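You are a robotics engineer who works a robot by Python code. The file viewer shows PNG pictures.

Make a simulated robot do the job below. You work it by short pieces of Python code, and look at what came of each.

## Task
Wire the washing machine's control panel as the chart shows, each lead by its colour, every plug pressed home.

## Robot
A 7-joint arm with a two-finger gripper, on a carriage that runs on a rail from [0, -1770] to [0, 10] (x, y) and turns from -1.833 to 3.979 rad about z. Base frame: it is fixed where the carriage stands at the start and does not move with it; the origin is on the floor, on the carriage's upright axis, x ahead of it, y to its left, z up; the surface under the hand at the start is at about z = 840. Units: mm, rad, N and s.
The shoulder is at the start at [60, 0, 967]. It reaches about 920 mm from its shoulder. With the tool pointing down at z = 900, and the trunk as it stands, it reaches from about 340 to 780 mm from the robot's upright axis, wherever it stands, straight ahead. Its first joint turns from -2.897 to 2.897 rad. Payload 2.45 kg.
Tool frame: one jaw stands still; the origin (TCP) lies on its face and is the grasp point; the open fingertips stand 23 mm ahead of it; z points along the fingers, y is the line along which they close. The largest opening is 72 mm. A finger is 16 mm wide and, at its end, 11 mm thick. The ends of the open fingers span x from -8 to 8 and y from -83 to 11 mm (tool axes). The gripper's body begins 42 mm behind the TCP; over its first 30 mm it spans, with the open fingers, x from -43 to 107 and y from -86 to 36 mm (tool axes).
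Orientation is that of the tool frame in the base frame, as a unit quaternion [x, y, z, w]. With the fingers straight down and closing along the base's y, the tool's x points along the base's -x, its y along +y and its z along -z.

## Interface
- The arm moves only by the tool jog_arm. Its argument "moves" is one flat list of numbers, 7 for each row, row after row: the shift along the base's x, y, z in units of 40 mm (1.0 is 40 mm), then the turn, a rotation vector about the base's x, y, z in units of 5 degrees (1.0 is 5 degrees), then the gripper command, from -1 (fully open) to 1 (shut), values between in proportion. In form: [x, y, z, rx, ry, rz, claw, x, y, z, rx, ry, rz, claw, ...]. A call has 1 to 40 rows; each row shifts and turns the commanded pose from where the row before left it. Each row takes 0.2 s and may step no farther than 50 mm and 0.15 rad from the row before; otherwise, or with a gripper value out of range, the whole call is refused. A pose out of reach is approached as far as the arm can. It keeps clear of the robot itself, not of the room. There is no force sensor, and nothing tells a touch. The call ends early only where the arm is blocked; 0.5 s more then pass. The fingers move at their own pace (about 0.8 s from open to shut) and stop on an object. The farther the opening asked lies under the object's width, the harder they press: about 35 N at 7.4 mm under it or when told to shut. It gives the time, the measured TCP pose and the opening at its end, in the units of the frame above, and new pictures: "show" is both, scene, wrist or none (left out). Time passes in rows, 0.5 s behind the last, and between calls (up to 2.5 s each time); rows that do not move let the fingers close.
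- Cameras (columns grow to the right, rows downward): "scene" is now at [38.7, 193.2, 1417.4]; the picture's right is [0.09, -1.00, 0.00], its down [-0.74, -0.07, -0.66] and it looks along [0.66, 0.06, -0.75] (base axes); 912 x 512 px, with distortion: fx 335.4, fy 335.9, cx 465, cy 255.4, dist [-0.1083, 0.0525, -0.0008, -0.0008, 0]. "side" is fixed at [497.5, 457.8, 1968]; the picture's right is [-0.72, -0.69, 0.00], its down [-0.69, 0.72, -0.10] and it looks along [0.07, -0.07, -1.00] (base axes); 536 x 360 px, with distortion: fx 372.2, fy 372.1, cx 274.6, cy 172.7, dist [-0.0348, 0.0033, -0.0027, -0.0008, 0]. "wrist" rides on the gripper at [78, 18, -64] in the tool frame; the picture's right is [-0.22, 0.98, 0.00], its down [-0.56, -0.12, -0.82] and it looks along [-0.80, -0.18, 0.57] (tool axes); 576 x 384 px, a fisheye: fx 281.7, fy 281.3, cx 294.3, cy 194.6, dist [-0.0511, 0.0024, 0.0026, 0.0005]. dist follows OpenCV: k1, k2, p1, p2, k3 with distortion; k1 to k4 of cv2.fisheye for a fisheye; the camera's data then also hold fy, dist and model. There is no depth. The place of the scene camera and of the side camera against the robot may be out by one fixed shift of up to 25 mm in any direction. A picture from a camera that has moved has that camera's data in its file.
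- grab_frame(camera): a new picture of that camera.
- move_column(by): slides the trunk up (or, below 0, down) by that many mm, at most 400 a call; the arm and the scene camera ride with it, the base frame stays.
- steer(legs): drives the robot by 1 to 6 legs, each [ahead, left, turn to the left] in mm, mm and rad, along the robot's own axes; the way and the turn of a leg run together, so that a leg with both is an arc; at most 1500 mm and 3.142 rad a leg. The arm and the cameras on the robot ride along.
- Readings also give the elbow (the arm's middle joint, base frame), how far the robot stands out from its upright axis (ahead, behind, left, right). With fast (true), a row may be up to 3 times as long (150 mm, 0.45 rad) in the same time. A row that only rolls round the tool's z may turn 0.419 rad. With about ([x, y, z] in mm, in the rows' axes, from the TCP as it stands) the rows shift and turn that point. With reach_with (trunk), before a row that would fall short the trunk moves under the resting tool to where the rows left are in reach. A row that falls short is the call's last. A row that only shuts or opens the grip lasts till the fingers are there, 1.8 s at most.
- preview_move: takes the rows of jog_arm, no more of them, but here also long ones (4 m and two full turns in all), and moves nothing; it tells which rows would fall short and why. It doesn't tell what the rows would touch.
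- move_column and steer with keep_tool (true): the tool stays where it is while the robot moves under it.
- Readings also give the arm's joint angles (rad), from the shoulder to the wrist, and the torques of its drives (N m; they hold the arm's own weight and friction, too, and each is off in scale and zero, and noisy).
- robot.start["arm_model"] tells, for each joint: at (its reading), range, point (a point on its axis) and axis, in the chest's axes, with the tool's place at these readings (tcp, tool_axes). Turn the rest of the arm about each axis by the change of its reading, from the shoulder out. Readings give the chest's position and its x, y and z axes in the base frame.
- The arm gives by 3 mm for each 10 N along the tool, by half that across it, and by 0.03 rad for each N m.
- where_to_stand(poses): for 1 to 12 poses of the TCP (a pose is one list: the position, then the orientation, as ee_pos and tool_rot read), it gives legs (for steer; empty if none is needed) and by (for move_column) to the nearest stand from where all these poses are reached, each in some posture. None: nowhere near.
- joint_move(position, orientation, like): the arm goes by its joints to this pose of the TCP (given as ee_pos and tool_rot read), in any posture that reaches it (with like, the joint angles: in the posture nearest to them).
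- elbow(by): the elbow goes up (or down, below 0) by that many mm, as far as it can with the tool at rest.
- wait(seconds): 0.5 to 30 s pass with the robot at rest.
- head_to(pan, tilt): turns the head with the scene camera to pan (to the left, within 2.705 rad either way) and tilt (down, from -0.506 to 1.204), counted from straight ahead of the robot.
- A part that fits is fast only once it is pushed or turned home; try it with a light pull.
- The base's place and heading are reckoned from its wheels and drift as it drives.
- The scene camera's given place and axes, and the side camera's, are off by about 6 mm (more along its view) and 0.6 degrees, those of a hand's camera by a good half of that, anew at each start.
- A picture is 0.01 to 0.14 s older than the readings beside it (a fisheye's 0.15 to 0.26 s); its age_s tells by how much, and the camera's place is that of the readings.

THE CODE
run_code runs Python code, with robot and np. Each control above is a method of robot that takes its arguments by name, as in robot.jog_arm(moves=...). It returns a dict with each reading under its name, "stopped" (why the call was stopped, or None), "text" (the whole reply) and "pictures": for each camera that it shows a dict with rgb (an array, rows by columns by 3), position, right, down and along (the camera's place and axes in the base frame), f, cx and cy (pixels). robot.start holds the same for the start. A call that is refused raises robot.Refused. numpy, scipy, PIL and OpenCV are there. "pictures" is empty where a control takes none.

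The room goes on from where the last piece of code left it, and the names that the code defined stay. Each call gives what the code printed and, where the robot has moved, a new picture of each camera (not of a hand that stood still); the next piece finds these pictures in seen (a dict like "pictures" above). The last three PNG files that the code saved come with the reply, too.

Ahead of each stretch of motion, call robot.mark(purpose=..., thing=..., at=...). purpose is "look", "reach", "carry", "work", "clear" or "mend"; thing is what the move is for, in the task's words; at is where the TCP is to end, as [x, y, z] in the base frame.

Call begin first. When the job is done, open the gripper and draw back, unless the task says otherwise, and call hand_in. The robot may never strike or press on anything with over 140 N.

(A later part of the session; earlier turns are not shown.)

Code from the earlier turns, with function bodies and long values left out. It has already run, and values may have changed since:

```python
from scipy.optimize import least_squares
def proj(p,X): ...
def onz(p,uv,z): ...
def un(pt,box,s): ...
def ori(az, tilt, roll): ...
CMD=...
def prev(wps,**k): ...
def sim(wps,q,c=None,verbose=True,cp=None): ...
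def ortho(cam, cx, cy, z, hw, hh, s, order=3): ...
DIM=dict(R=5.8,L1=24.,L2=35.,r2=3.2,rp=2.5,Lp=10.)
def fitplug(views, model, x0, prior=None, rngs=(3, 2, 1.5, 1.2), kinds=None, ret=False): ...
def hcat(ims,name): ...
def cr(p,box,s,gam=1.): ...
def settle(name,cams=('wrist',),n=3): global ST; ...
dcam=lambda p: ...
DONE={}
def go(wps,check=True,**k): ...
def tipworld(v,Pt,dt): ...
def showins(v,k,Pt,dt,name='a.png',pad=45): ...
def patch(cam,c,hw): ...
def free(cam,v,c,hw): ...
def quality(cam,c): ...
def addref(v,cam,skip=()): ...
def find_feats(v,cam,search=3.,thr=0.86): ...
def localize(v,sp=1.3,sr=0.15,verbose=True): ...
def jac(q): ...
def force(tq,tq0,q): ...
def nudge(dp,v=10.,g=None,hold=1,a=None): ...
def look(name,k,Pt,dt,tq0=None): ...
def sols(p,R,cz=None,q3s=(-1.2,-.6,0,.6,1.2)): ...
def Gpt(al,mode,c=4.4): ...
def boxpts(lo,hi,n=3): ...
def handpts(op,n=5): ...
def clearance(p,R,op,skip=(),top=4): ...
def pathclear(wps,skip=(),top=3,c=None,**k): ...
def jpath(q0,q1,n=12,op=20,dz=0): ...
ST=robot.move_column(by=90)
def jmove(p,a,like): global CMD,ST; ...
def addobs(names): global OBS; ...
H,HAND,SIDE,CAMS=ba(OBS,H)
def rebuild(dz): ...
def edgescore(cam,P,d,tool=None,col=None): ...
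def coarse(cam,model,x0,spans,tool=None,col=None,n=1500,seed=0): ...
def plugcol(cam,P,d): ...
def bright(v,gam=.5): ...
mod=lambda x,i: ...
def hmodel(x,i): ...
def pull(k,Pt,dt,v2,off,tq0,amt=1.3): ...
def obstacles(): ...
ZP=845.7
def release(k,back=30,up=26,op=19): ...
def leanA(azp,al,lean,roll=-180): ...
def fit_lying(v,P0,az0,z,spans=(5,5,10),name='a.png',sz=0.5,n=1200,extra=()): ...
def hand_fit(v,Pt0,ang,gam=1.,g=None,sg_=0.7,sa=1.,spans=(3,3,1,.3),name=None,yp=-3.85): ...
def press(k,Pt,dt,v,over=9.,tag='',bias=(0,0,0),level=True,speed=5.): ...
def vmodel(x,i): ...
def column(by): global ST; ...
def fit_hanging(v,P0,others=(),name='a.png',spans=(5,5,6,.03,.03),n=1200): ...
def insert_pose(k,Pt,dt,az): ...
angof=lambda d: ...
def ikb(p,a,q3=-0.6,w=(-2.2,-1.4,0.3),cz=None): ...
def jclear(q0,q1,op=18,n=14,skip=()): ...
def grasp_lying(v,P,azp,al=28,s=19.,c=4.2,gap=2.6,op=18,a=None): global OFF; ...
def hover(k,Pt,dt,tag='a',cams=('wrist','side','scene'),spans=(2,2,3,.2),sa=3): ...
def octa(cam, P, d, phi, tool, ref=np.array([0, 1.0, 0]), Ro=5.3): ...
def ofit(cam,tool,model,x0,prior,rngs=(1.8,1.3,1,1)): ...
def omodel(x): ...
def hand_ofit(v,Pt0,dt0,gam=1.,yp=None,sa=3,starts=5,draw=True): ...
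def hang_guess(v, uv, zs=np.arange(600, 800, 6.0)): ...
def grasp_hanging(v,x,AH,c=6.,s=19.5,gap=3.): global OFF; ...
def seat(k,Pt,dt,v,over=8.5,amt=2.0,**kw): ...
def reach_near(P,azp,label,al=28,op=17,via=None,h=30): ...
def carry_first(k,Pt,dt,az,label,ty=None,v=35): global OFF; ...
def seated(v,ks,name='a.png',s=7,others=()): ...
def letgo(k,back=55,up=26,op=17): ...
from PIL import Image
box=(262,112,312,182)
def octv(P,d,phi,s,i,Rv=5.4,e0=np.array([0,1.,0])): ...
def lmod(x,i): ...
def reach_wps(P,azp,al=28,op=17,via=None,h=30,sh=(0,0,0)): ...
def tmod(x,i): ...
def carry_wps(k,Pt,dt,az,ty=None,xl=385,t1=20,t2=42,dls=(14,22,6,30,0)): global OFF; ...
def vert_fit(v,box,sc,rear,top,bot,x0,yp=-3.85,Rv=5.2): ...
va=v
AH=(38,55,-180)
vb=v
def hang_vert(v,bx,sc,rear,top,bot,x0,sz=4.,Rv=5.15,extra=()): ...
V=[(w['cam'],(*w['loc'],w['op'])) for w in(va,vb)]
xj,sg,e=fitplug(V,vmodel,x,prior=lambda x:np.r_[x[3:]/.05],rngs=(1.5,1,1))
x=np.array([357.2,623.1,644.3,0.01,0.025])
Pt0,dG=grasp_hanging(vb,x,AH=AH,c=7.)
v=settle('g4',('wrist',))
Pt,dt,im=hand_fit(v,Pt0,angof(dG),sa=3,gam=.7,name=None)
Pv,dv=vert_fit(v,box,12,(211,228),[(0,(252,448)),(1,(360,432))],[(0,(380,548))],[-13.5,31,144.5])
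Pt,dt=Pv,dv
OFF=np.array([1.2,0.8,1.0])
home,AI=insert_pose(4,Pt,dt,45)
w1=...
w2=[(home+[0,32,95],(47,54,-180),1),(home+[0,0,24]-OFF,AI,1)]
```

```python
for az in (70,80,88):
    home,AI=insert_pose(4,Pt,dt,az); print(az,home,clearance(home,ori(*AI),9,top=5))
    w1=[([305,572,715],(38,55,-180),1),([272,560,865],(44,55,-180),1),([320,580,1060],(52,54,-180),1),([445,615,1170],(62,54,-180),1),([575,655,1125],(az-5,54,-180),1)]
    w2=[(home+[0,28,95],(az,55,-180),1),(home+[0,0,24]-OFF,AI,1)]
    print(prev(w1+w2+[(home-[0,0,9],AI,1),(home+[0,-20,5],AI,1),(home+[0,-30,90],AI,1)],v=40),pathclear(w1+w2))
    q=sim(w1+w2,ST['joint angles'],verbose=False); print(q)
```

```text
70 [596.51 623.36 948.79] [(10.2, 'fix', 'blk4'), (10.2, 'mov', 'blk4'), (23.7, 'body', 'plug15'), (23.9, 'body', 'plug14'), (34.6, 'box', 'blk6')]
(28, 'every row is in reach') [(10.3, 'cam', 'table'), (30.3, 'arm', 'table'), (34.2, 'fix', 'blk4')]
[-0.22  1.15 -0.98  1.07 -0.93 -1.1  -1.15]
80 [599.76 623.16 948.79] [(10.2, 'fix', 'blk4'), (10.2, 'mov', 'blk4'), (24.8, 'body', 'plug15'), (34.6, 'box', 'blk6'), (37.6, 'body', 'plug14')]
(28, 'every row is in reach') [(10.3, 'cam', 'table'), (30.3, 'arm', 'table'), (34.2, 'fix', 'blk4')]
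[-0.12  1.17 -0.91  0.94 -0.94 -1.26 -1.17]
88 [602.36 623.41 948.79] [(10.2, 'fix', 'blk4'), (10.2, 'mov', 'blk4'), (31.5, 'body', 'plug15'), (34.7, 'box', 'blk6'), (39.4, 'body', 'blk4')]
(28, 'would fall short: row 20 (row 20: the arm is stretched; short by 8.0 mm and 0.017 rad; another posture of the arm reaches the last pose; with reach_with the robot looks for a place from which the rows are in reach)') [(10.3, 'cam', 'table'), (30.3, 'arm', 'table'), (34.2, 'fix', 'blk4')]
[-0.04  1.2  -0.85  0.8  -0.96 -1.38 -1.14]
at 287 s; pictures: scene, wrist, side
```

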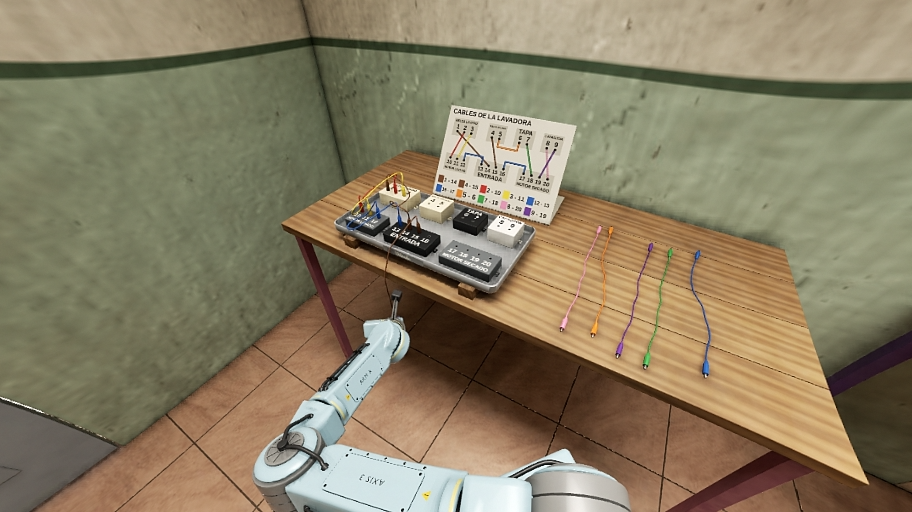

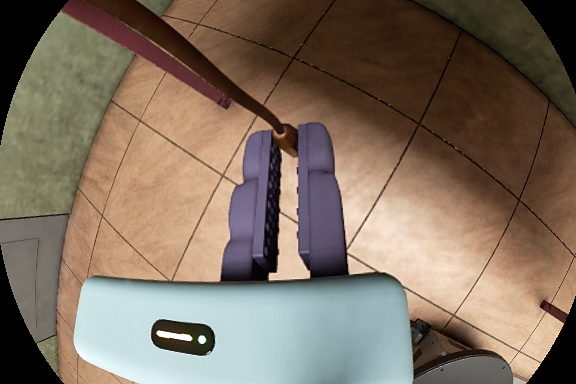

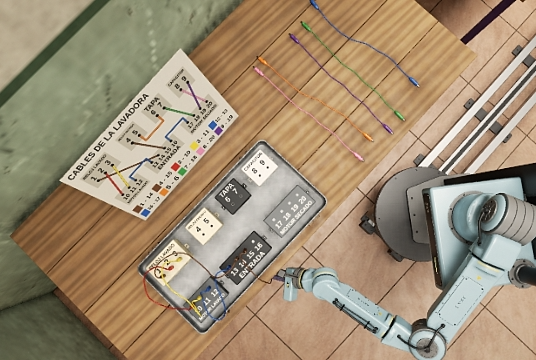

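```python
az=80; home,AI=insert_pose(4,Pt,dt,az)
w1=[([305,572,712],(38,55,-180),1),([272,560,865],(44,55,-180),1),([320,580,1060],(52,54,-180),1),([445,615,1170],(62,54,-180),1),([570,655,1115],(az-6,54,-180),1)]
w2=[(home+[-2,28,95],(az,55,-180),1),(home+[0,0,24]-OFF,AI,1)]
robot.mark(purpose="carry",thing="brown lead 4-15, second plug to socket 4",at=[float(a) for a in home])
go(w1,v=38)
v=settle('c4',('wrist','side','scene'),n=2)
hcat([cr(v['pics']['scene'],(340,110,500,270),5),ortho(dcam(v['pics']['side']),520,660,915,170,160,2.4)],'a.png')
```

```text
t 291.1 n 21 pos [ 570.9  654.7 1117.5] err [ 0.9 -0.3  2.5] rot err [-0.08  0.17  0.12] op 9.0 q [-0.18  1.12 -1.27  0.68 -0.94 -1.37 -0.6 ] chestz 984.7
at 292 s; pictures: scene, wrist, side, a.png
```

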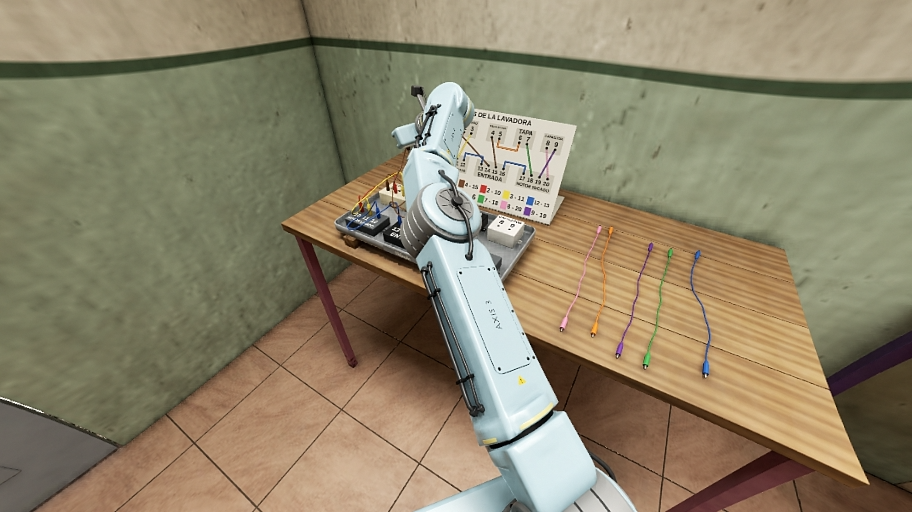

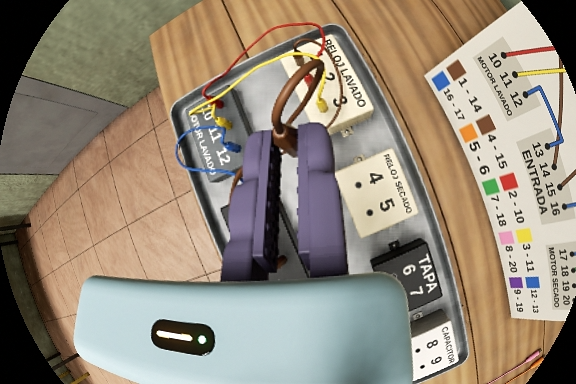

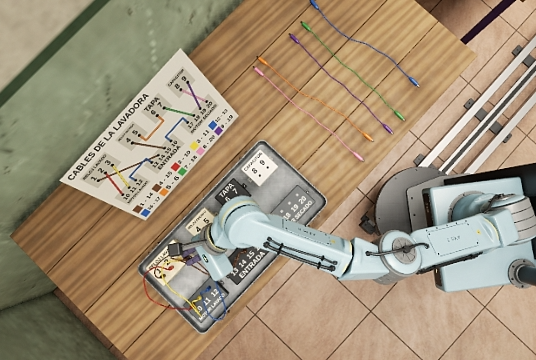

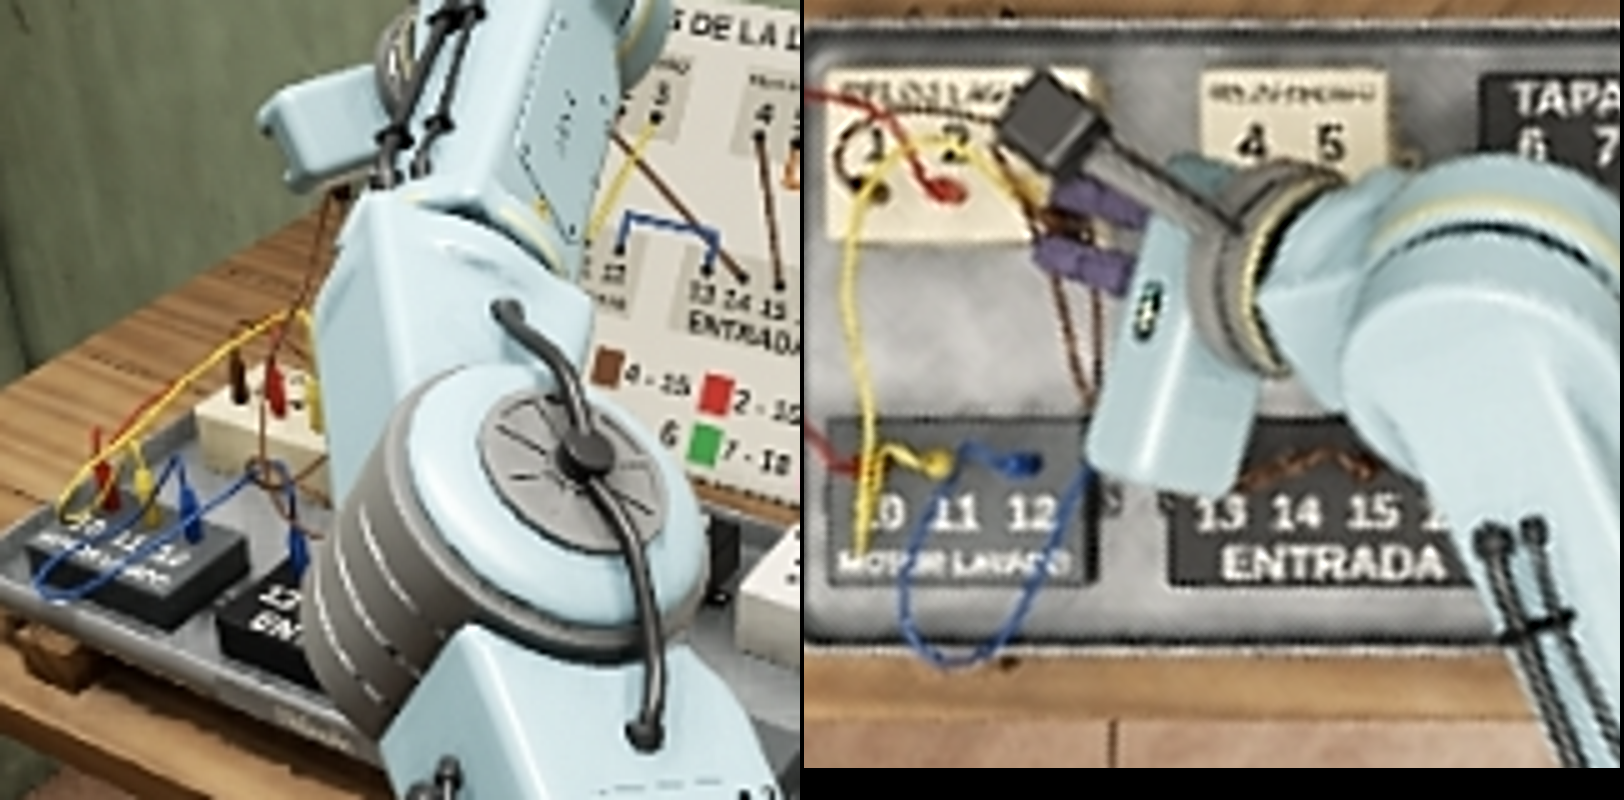

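```python
go(w2,v=28)
v,Pt2,dt2=hover(4,Pt,dt)
Image.fromarray(cr(v['pics']['wrist'],box,12,.7)).save('b.png')
print(tipworld(v,Pt,dt)[0]-H[4])
```

```text
t 293.5 n 7 pos [598.4 619.3 971.3] err [-0.16 -3.06 -0.49] rot err [-0.26  0.13 -0.23] op 9.0 q [-0.18  1.25 -1.15  0.95 -0.71 -1.4  -1.06] chestz 984.9
feats 10 holes [] rms 0.12 true [598.99 622.17 973.02] +- [0.14 0.12 0.24] true-cmd [ 0.42 -0.19  1.23] [-0.39  0.1  -0.22] true-read [0.69 2.57 1.42]
in hand [-15.38  33.25 146.03  -3.92] [0.86 0.87 0.38 0.28] rms 0.21 g 18.93 shoulder beyond pad 11.8
tip-hole [-0.85 -0.67 12.59] axis deg [-0.12 -0.48]
[-0.78 -1.26 14.2 ]
at 294 s; pictures: scene, wrist, side, a.png, b.png
```

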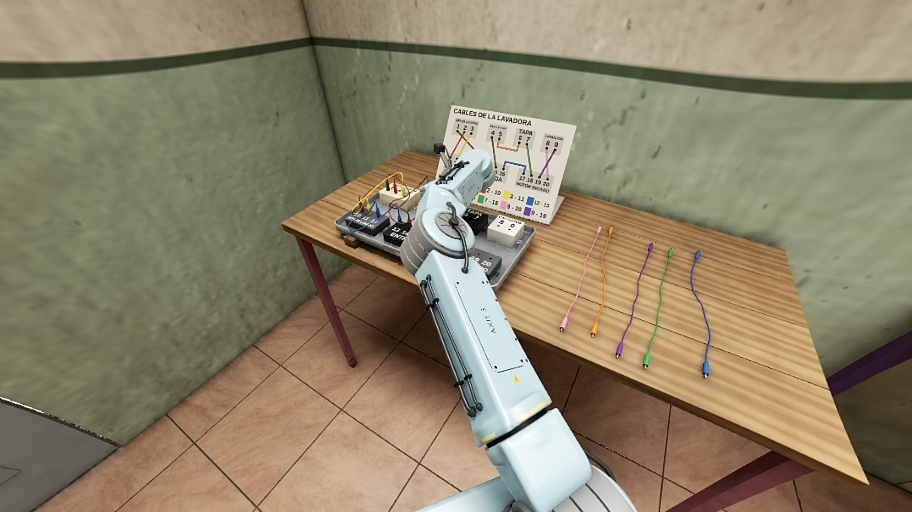

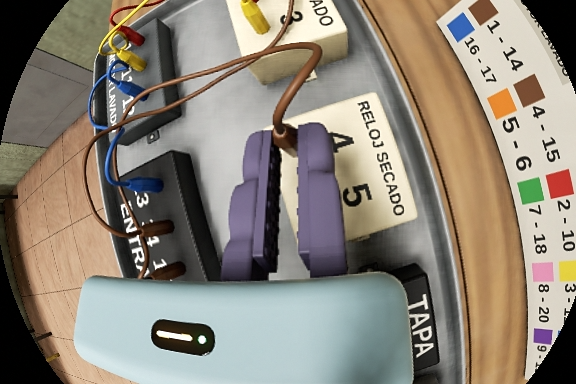

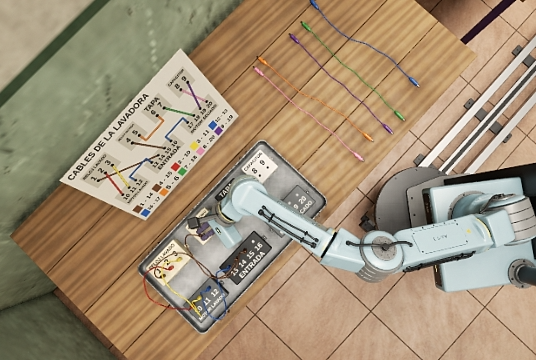

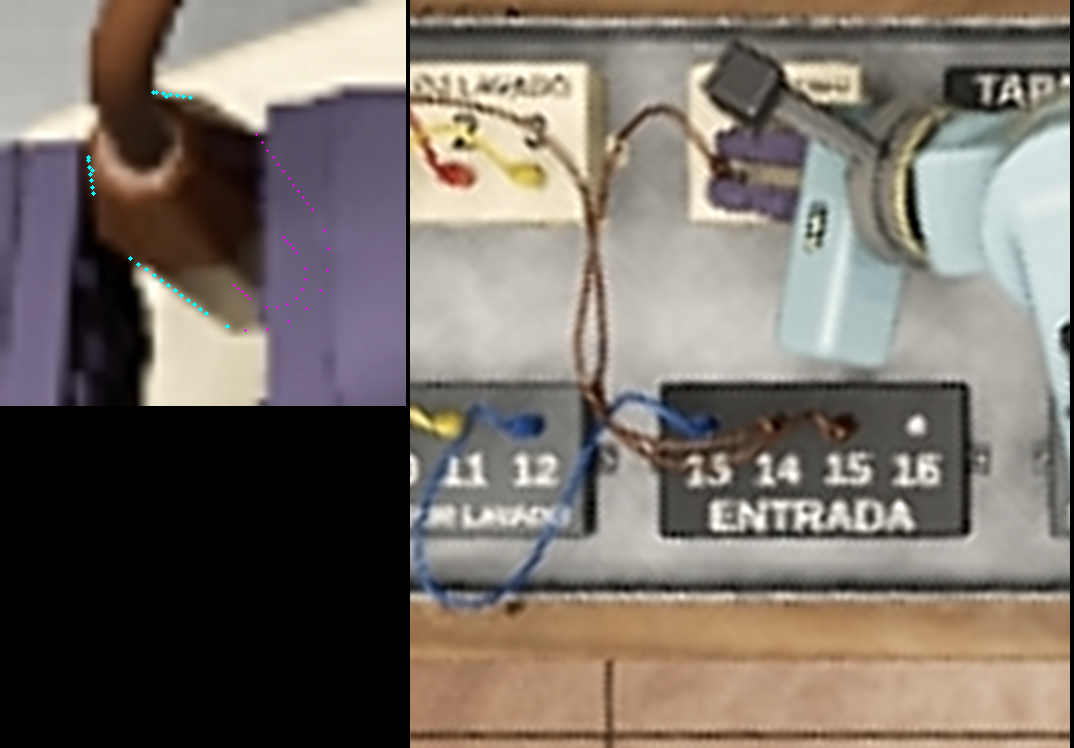

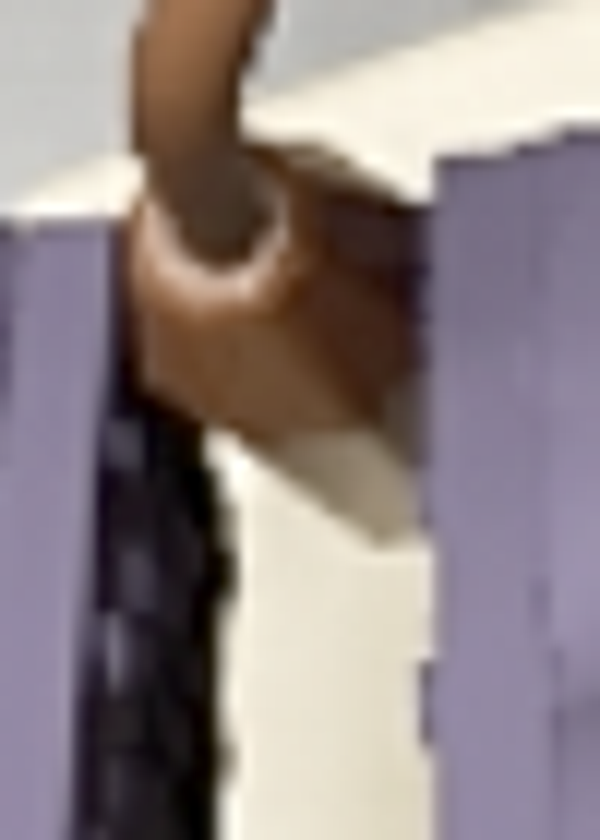

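```python
Pt=0.6*Pt+0.4*Pt2
ok=seat(4,Pt,dt,v); print(ok)
```

```text
i4_p nf 9 tip-hole [  0.1    0.27 -10.85] axis [0.34 0.89] true-cmd [ 0.25 -0.54  8.58] F [ 2.64  0.26 11.62] [ -0.36 -21.87  -3.61  -2.76] op 9.0
   lag [-0.17 -0.35  7.35]
in hand [-14.57  33.17 144.88  -3.87] [0.88 0.87 0.47 0.28] rms 0.23 g 19.32 shoulder beyond pad 11.2
i4_q nf 9 tip-hole [  0.09   0.18 -10.82] axis [ 0.05 -0.2 ] true-cmd [ 0.64  0.48 -0.37] F [ 1.03 -3.07 -4.33] [ -1.34 -34.34  -6.47  -6.76] op 9.0
   lag [ 0.22  0.67 -1.6 ]
True
at 298 s; pictures: scene, wrist, side, a.png
```

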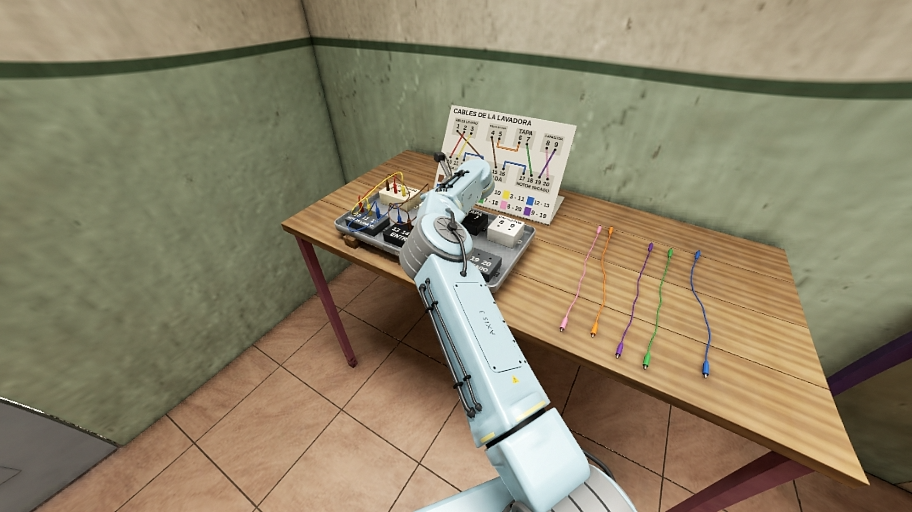

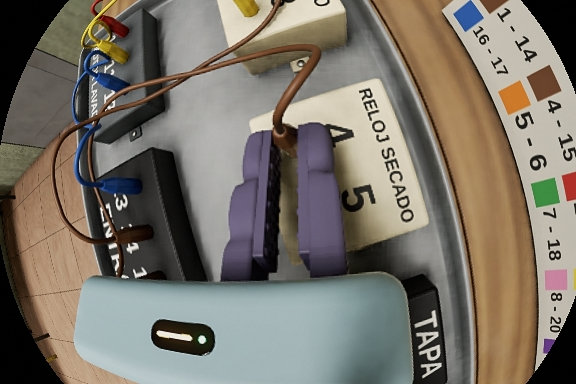

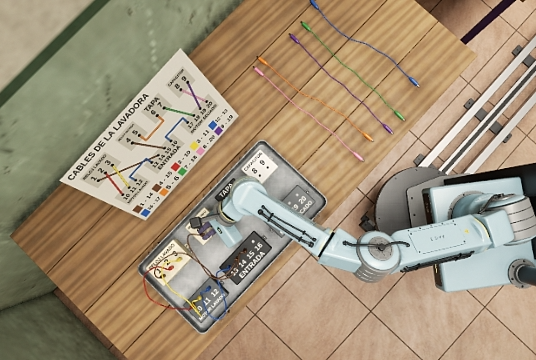

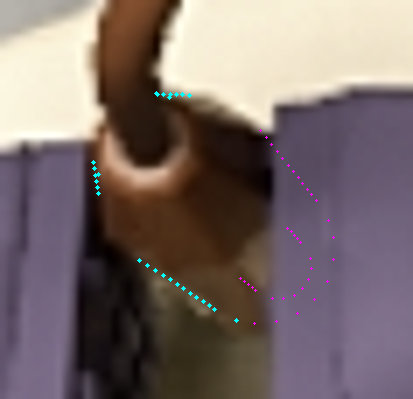

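```python
DONE[4]='brown'; v=letgo(4,back=55,up=30,op=16); seated(v,[4,15,14])
Image.fromarray(ortho(dcam(v['pics']['side']),520,600,915,270,170,2.4)).save('c.png')
```

```text
opening 16.0 None
t 300.2 n 4 pos [590.7 568.  978.6] err [-1.32 -0.16  0.94] rot err [-0.2  -0.14 -0.13] op 16.0 q [-0.21  1.16 -1.12  1.2  -0.68 -1.49 -1.21] chestz 986.2
feats 20 holes [16] rms 0.13 true [590.67 569.45 979.43] +- [0.12 0.12 0.13] true-cmd [-1.35  1.3   1.77] [-0.22 -0.18 -0.08] true-read [-0.23  1.15  1.13]
4 brown shoulder above block 0.73 +- 0.46 tilt [2.  2.7] rms 0.22
15 brown shoulder above block 0.07 +- 0.53 tilt [ 2.2 -0.3] rms 0.23
14 brown shoulder above block -0.23 +- 0.60 tilt [-0.8  0.9] rms 0.24
at 301 s; pictures: scene, wrist, side, a.png, c.png
```

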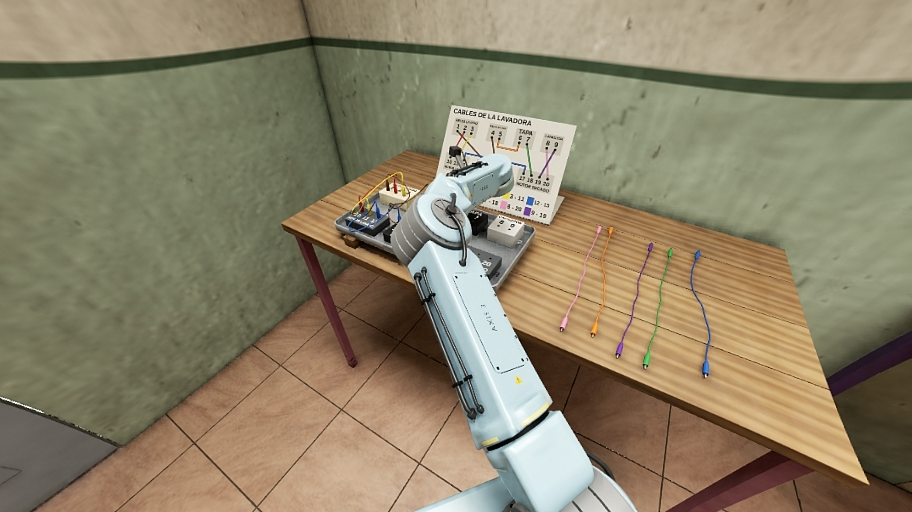

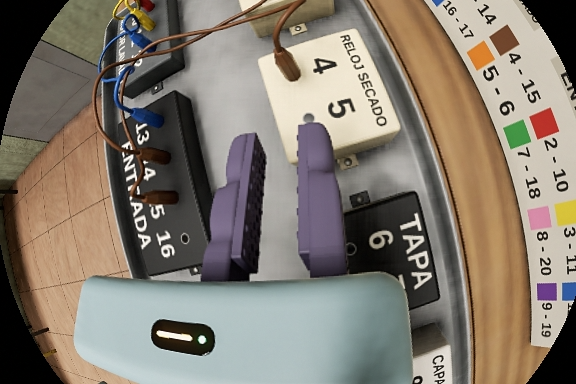

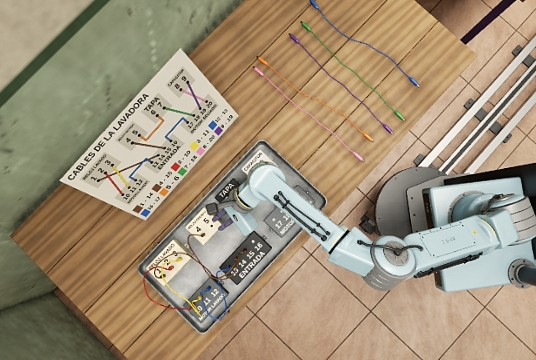

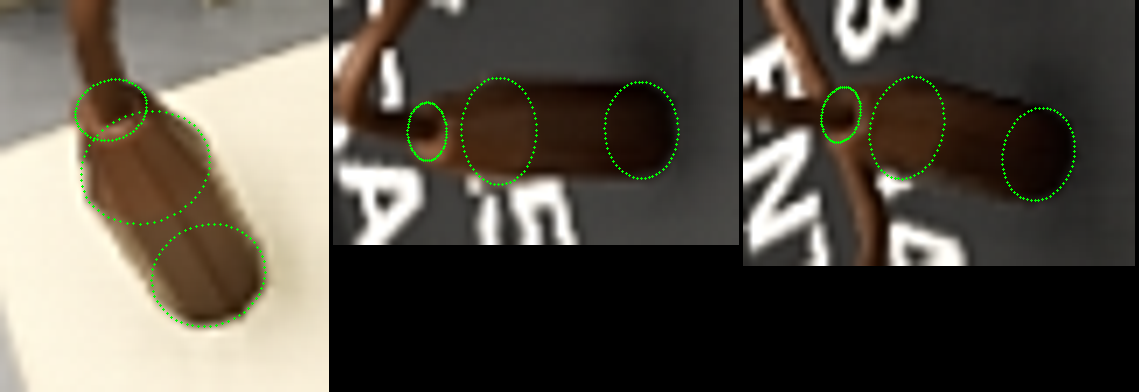

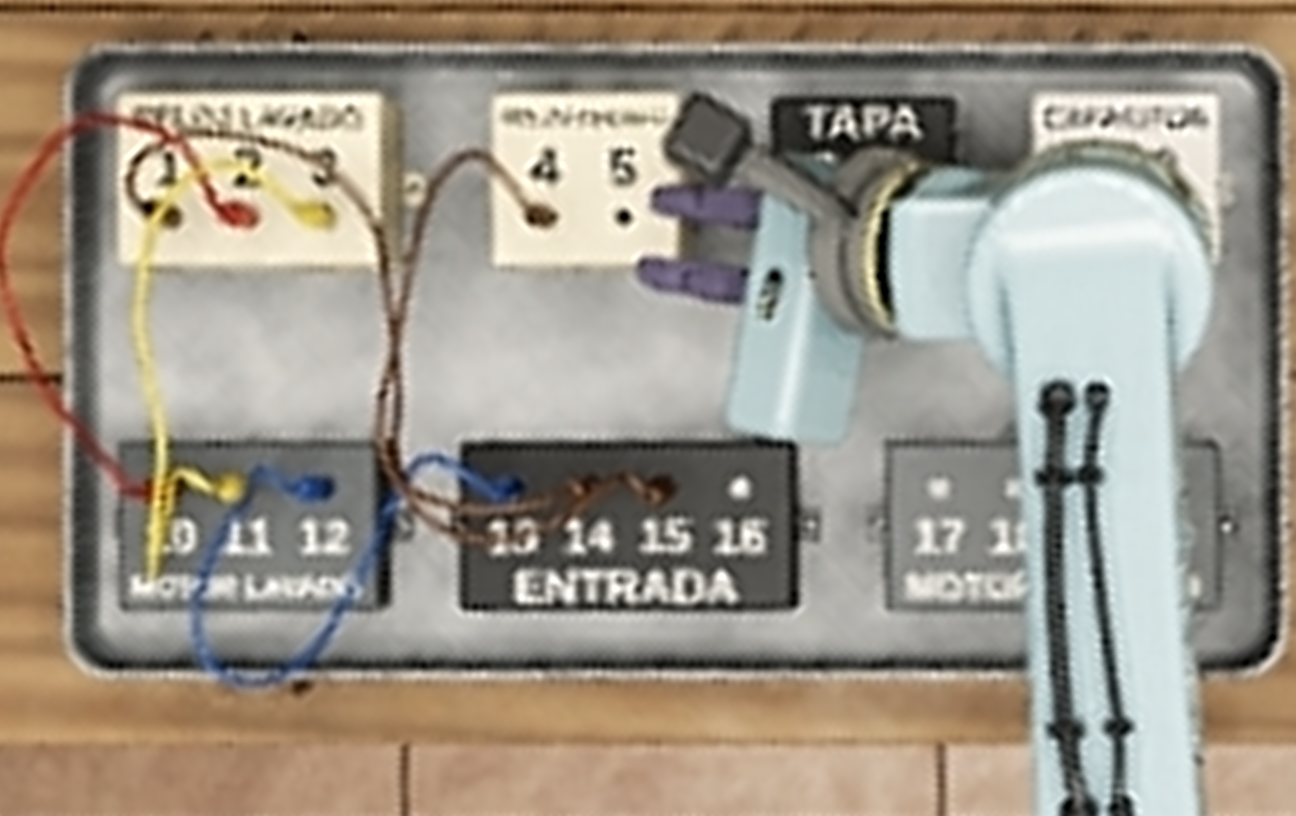

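```python
Pn=np.array([435.4,103.5,ZP]); wps,pk=reach_wps(Pn,183.,via=((.35,1050,45),(.7,1020,10)))
robot.mark(purpose="reach",thing="near plug of the orange lead 5-6",at=[float(a) for a in pk])
go(wps,v=45); v=settle('n5',('wrist',)); localize(v)
Pn,azp,im=fit_lying(v,Pn,183,ZP,spans=(4,4,5),name='a.png')
```

```text
dl 8 (19, 'every row is in reach') [(31.7, 'fix', 'table'), (31.7, 'mov', 'table'), (46.3, 'mov', 'blk4')]
t 304.7 n 18 pos [460.1  98.4 894.4] err [ 1.66  0.2  -1.16] rot err [-0.17  0.01  0.11] op 16.0 q [ 0.02  1.13 -1.3   1.82 -1.73 -1.89 -0.21] chestz 986.4
feats 0 holes [] rms 0.00 true [460.1   99.14 895.37] +- [1.3 1.3 1.3] true-cmd [ 1.66  0.94 -0.19] [-0.11 -0.08 -0.02] true-read [-0.2   0.54  0.77]
plug [434.44 103.61 182.42 845.56] [0.46 0.1  0.23 0.27] rms 0.28 score 15.0
at 305 s; pictures: scene, wrist, side, a.png
```

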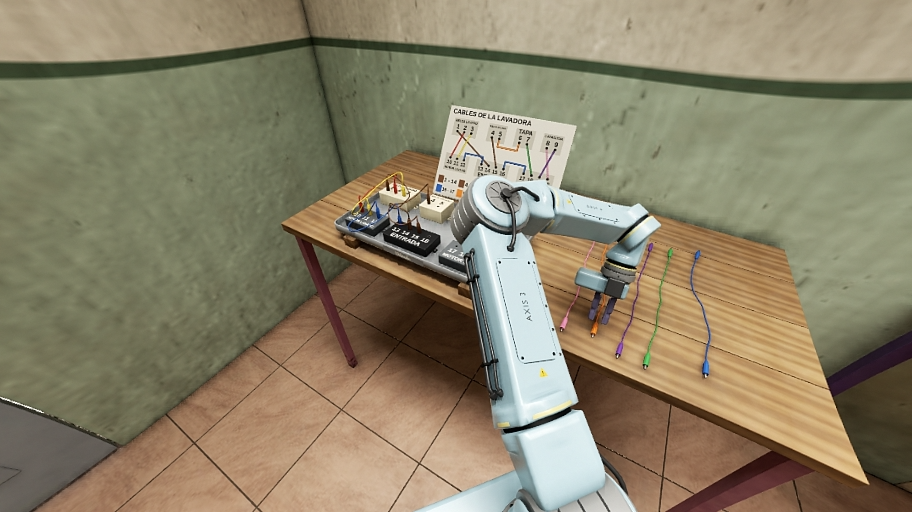

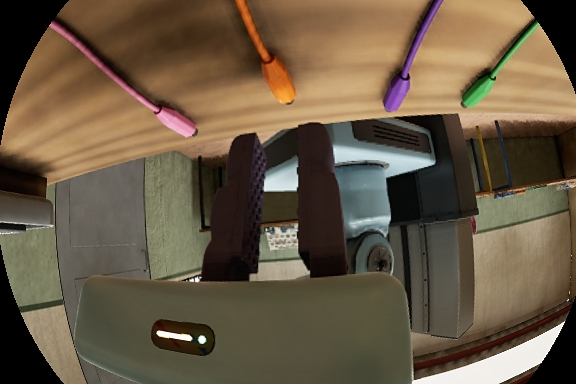

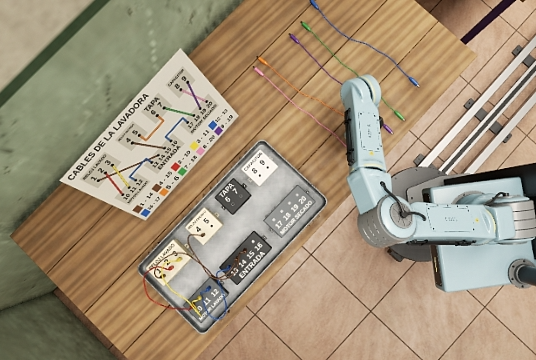

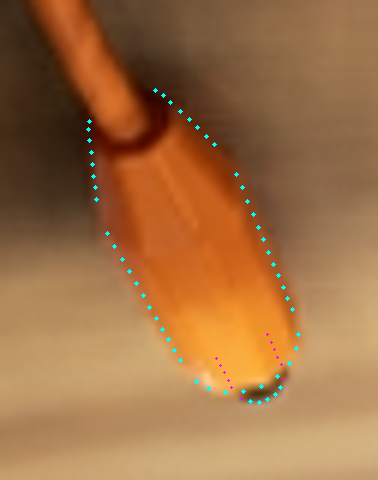

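```python
Pt0,dG=grasp_lying(v,Pn,azp,op=17,c=4.3)
v=settle('g5',('wrist',)); print('expected',Pt0)
Pt,dt,im=hand_fit(v,Pt0,152,gam=.6,name=None); hcat([im,cr(v['pics']['wrist'],box,10,.7)],'a.png')
Pt=0.5*(Pt+Pt0); dt=dG
OFF=np.array([0.6,0.4,1.2]); az=75; home,AI=insert_pose(5,Pt,dt,az); print(home,AI,clearance(home,ori(*AI),9,top=4))
p=CMD['p']; a0=CMD['a'][0]
for dl in (14,22,6):
    wps=[(p+[-6,0,60],(a0,-18,-180),1),([420,p[1]+6,1070],(a0+dl*.6,4,-180),1),([375,p[1]+22,1220],(8+dl,22,-180),1),([330,320,1200],(34+dl,44,-180),1),
     ([308,465,1085],(44+dl*.3,57,-180),1),([350,510,1020],(46,61,-180),1),([470,525,990],(56,62,-180),1),(home+[-35,-22,32],(az-5,62,-180),1),(home+[0,0,22]-OFF,AI,1)]
    t=prev(wps+[(home-[0,0,9],AI,1)],v=40); print(dl,t)
    if 'every' in t[1]: break
print(pathclear(wps,skip=('table',),top=5)); q=sim(wps,ST['joint angles'])
```

```text
grasp [457.43  98.08 865.33] [(0.5, 'fix', 'table'), (0.5, 'mov', 'table'), (29.3, 'cam', 'table')]
t 306.4 n 5 pos [456.5  98.1 866.2] err [0.73 0.97 0.68] rot err [-0.08 -0.1   0.08] op 16.0 q [ 0.03  1.17 -1.27  1.84 -1.71 -1.83 -0.26] chestz 986.4
opening 8.7 None
expected [-10.79  -3.9   28.12]
in hand [ -9.19  28.18 151.37  -3.95] [0.76 0.75 0.47 0.26] rms 0.37 g 20.57 shoulder beyond pad 3.5
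[597.82 589.4  941.07] (75, np.float64(62.0), -180) [(4.2, 'fix', 'blk4'), (4.2, 'mov', 'blk4'), (19.4, 'box', 'blk6'), (21.5, 'mov', 'plug4')]
14 (31, 'every row is in reach')
[(21.9, 'mov', 'plug4'), (25.2, 'fix', 'plug4'), (26.2, 'fix', 'blk4'), (26.2, 'mov', 'blk4'), (38.0, 'body', 'plug15')]
[449.77  97.13 925.52] (np.float64(2.419193401419591), -18, -180) [-0.07  1.05 -1.4   1.93 -1.73 -1.75 -0.32] err 0.0 step 0.07
[420, np.float64(103.13110989723857), 1070] (np.float64(10.819193401419591), 4, -180) [-0.39  0.79 -1.79  2.03 -1.82 -1.63 -0.5 ] err 0.0 step 0.11
[375, np.float64(119.13110989723857), 1220] (22, 22, -180) [-0.78  0.64 -2.26  1.91 -1.78 -1.76 -0.51] err 0.0 step 0.12
[330, 320, 1200] (48, 44, -180) [-1.2   0.8  -2.24  2.09 -1.36 -1.58 -0.78] err 0.0 step 0.10
[308, 465, 1085] (48.2, 57, -180) [-1.26  1.09 -1.89  2.24 -0.85 -1.25 -0.95] err 0.0 step 0.11
[350, 510, 1020] (46, 61, -180) [-1.13  1.22 -1.68  2.17 -0.57 -1.16 -1.04] err 0.0 step 0.14
[470, 525, 990] (56, 62, -180) [-0.74  1.19 -1.46  1.91 -0.38 -1.37 -1.22] err 0.0 step 0.13
[562.82 567.4  973.07] (70, 62, -180) [-0.4   1.22 -1.29  1.46 -0.41 -1.47 -1.23] err 0.0 step 0.16
[597.22 589.   961.87] (75, np.float64(62.0), -180) [-0.27  1.28 -1.24  1.21 -0.43 -1.47 -1.19] err 0.0 step 0.24
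at 308 s; pictures: scene, wrist, side, a.png
```

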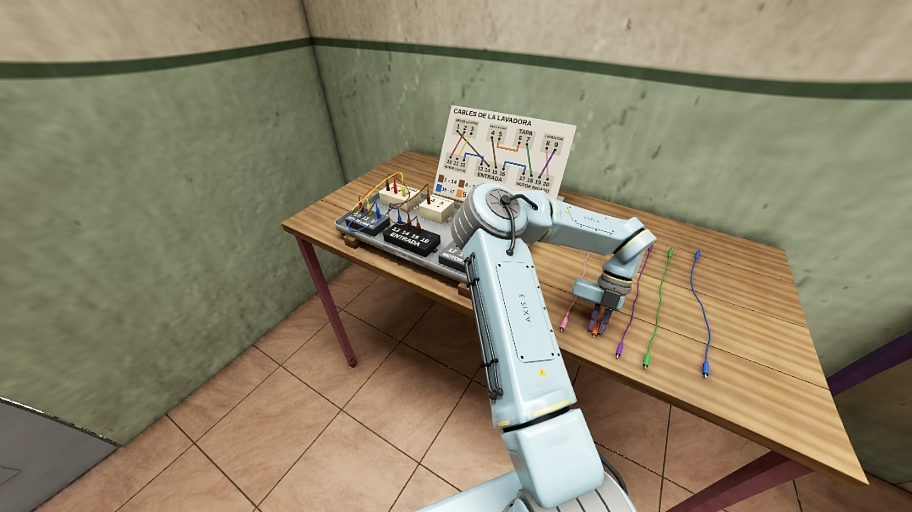

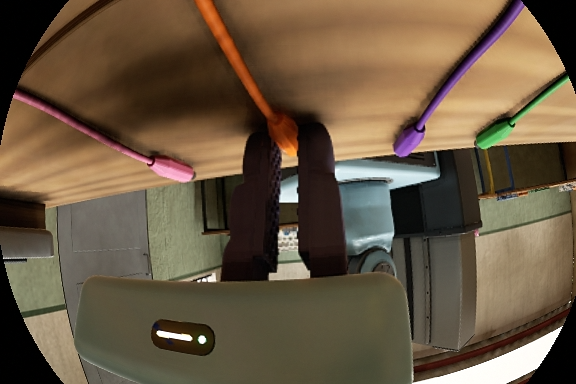

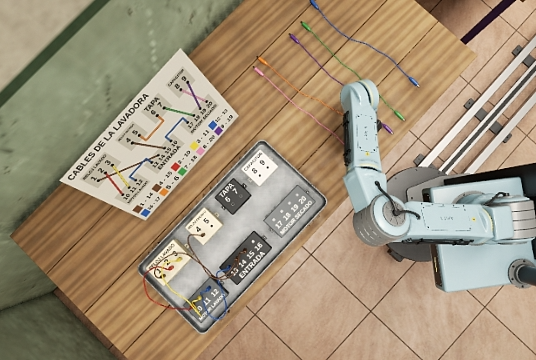

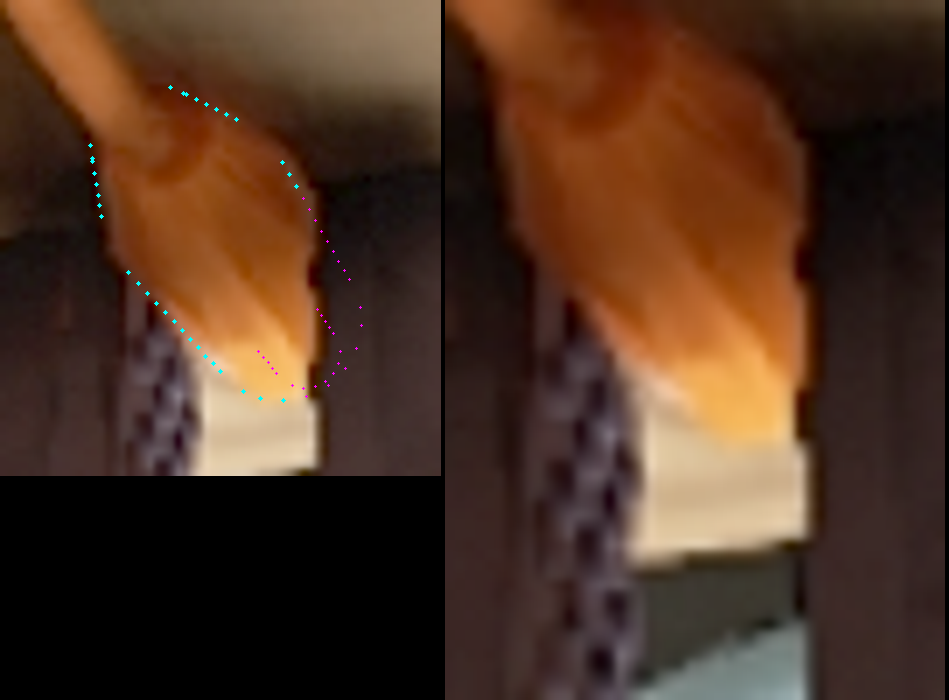

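```python
robot.mark(purpose="carry",thing="orange lead 5-6, first plug to socket 5",at=[float(a) for a in home])
go(wps,v=34)
v,Pt2,dt2=hover(5,Pt,dt)
Image.fromarray(cr(v['pics']['wrist'],box,12,.8)).save('b.png')
print(tipworld(v,Pt,dt)[0]-H[5])
```

```text
t 315.2 n 35 pos [596.8 587.8 963.5] err [-0.42 -1.2   1.63] rot err [ 0.18 -0.24 -0.11] op 8.7 q [-0.29  1.36 -1.41  1.22 -0.27 -1.58 -1.06] chestz 982.5
feats 14 holes [] rms 0.16 true [596.35 589.24 963.43] +- [0.11 0.12 0.12] true-cmd [-0.87  0.24  1.56] [ 0.08 -0.34 -0.16] true-read [-0.35  1.54  0.13]
in hand [ -8.2   26.57 151.04  -3.07] [0.68 0.69 0.41 0.22] rms 0.30 g 19.61 shoulder beyond pad 1.9
tip-hole [-0.51 -0.72 14.83] axis deg [0.59 1.01]
[-1.22 -0.12 12.5 ]
at 316 s; pictures: scene, wrist, side, a.png, b.png
```

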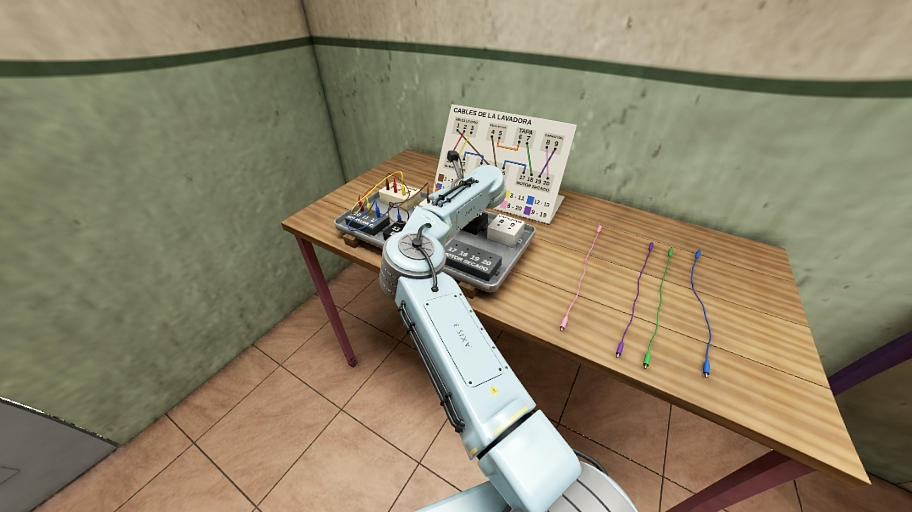

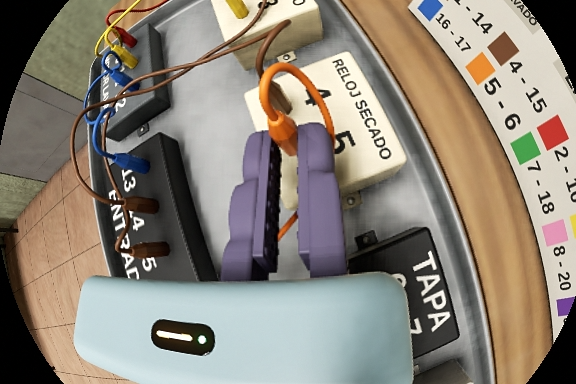

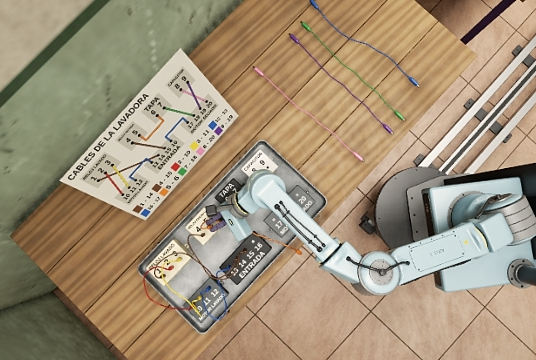

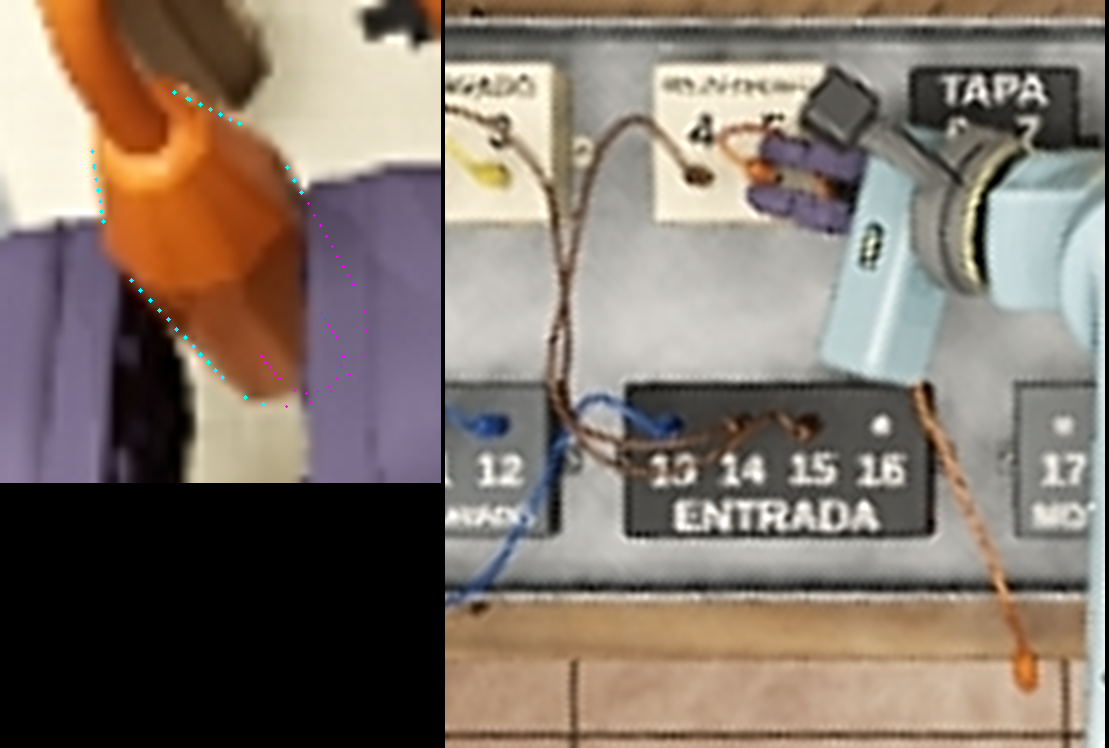

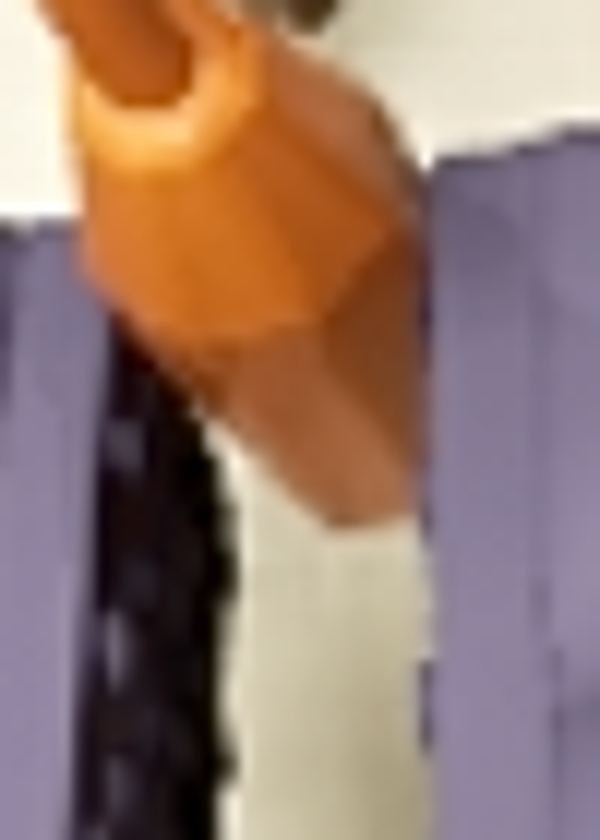

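```python
Pv,dv=vert_fit(v,box,12,(158,72),[(0,(180,343)),(1,(310,325)),(2,(392,230))],[(0,(335,527))],[-10,28.15,152])
print(tipworld(v,Pv,dv)[0]-H[5])
for uv in((298,213),(279,236),(334,140),(318,90),(285,66)):
    print(uv,[onz(v['cam'],np.array(uv,float),z)[0].round(0) for z in(921,935,950,975)])
print(v['loc'][0])
hcat([cr(v['pics']['wrist'],(230,40,380,280),4),cr(v['pics']['side'],(195,190,315,270),9)],'a.png')
```

```text
vert [ -9.8   28.56 152.    -3.72   2.02] [0.73 0.68 0.49 0.19 0.02] cost 2.7 g 20.61 tip [-18.55  -3.72  33.21]
[-0.91  0.26 12.47]
(298, 213) [array([586., 583., 921.]), array([588., 581., 935.]), array([590., 580., 950.]), array([594., 577., 975.])]
(279, 236) [array([572., 575., 921.]), array([576., 574., 935.]), array([579., 574., 950.]), array([585., 572., 975.])]
(334, 140) [array([618., 611., 921.]), array([617., 607., 935.]), array([615., 602., 950.]), array([614., 595., 975.])]
(318, 90) [array([621., 643., 921.]), array([620., 635., 935.]), array([618., 627., 950.]), array([616., 614., 975.])]
(285, 66) [array([610., 667., 921.]), array([610., 658., 935.]), array([609., 647., 950.]), array([609., 629., 975.])]
[596.35 589.24 963.43]
at 316 s; pictures: a.png
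```

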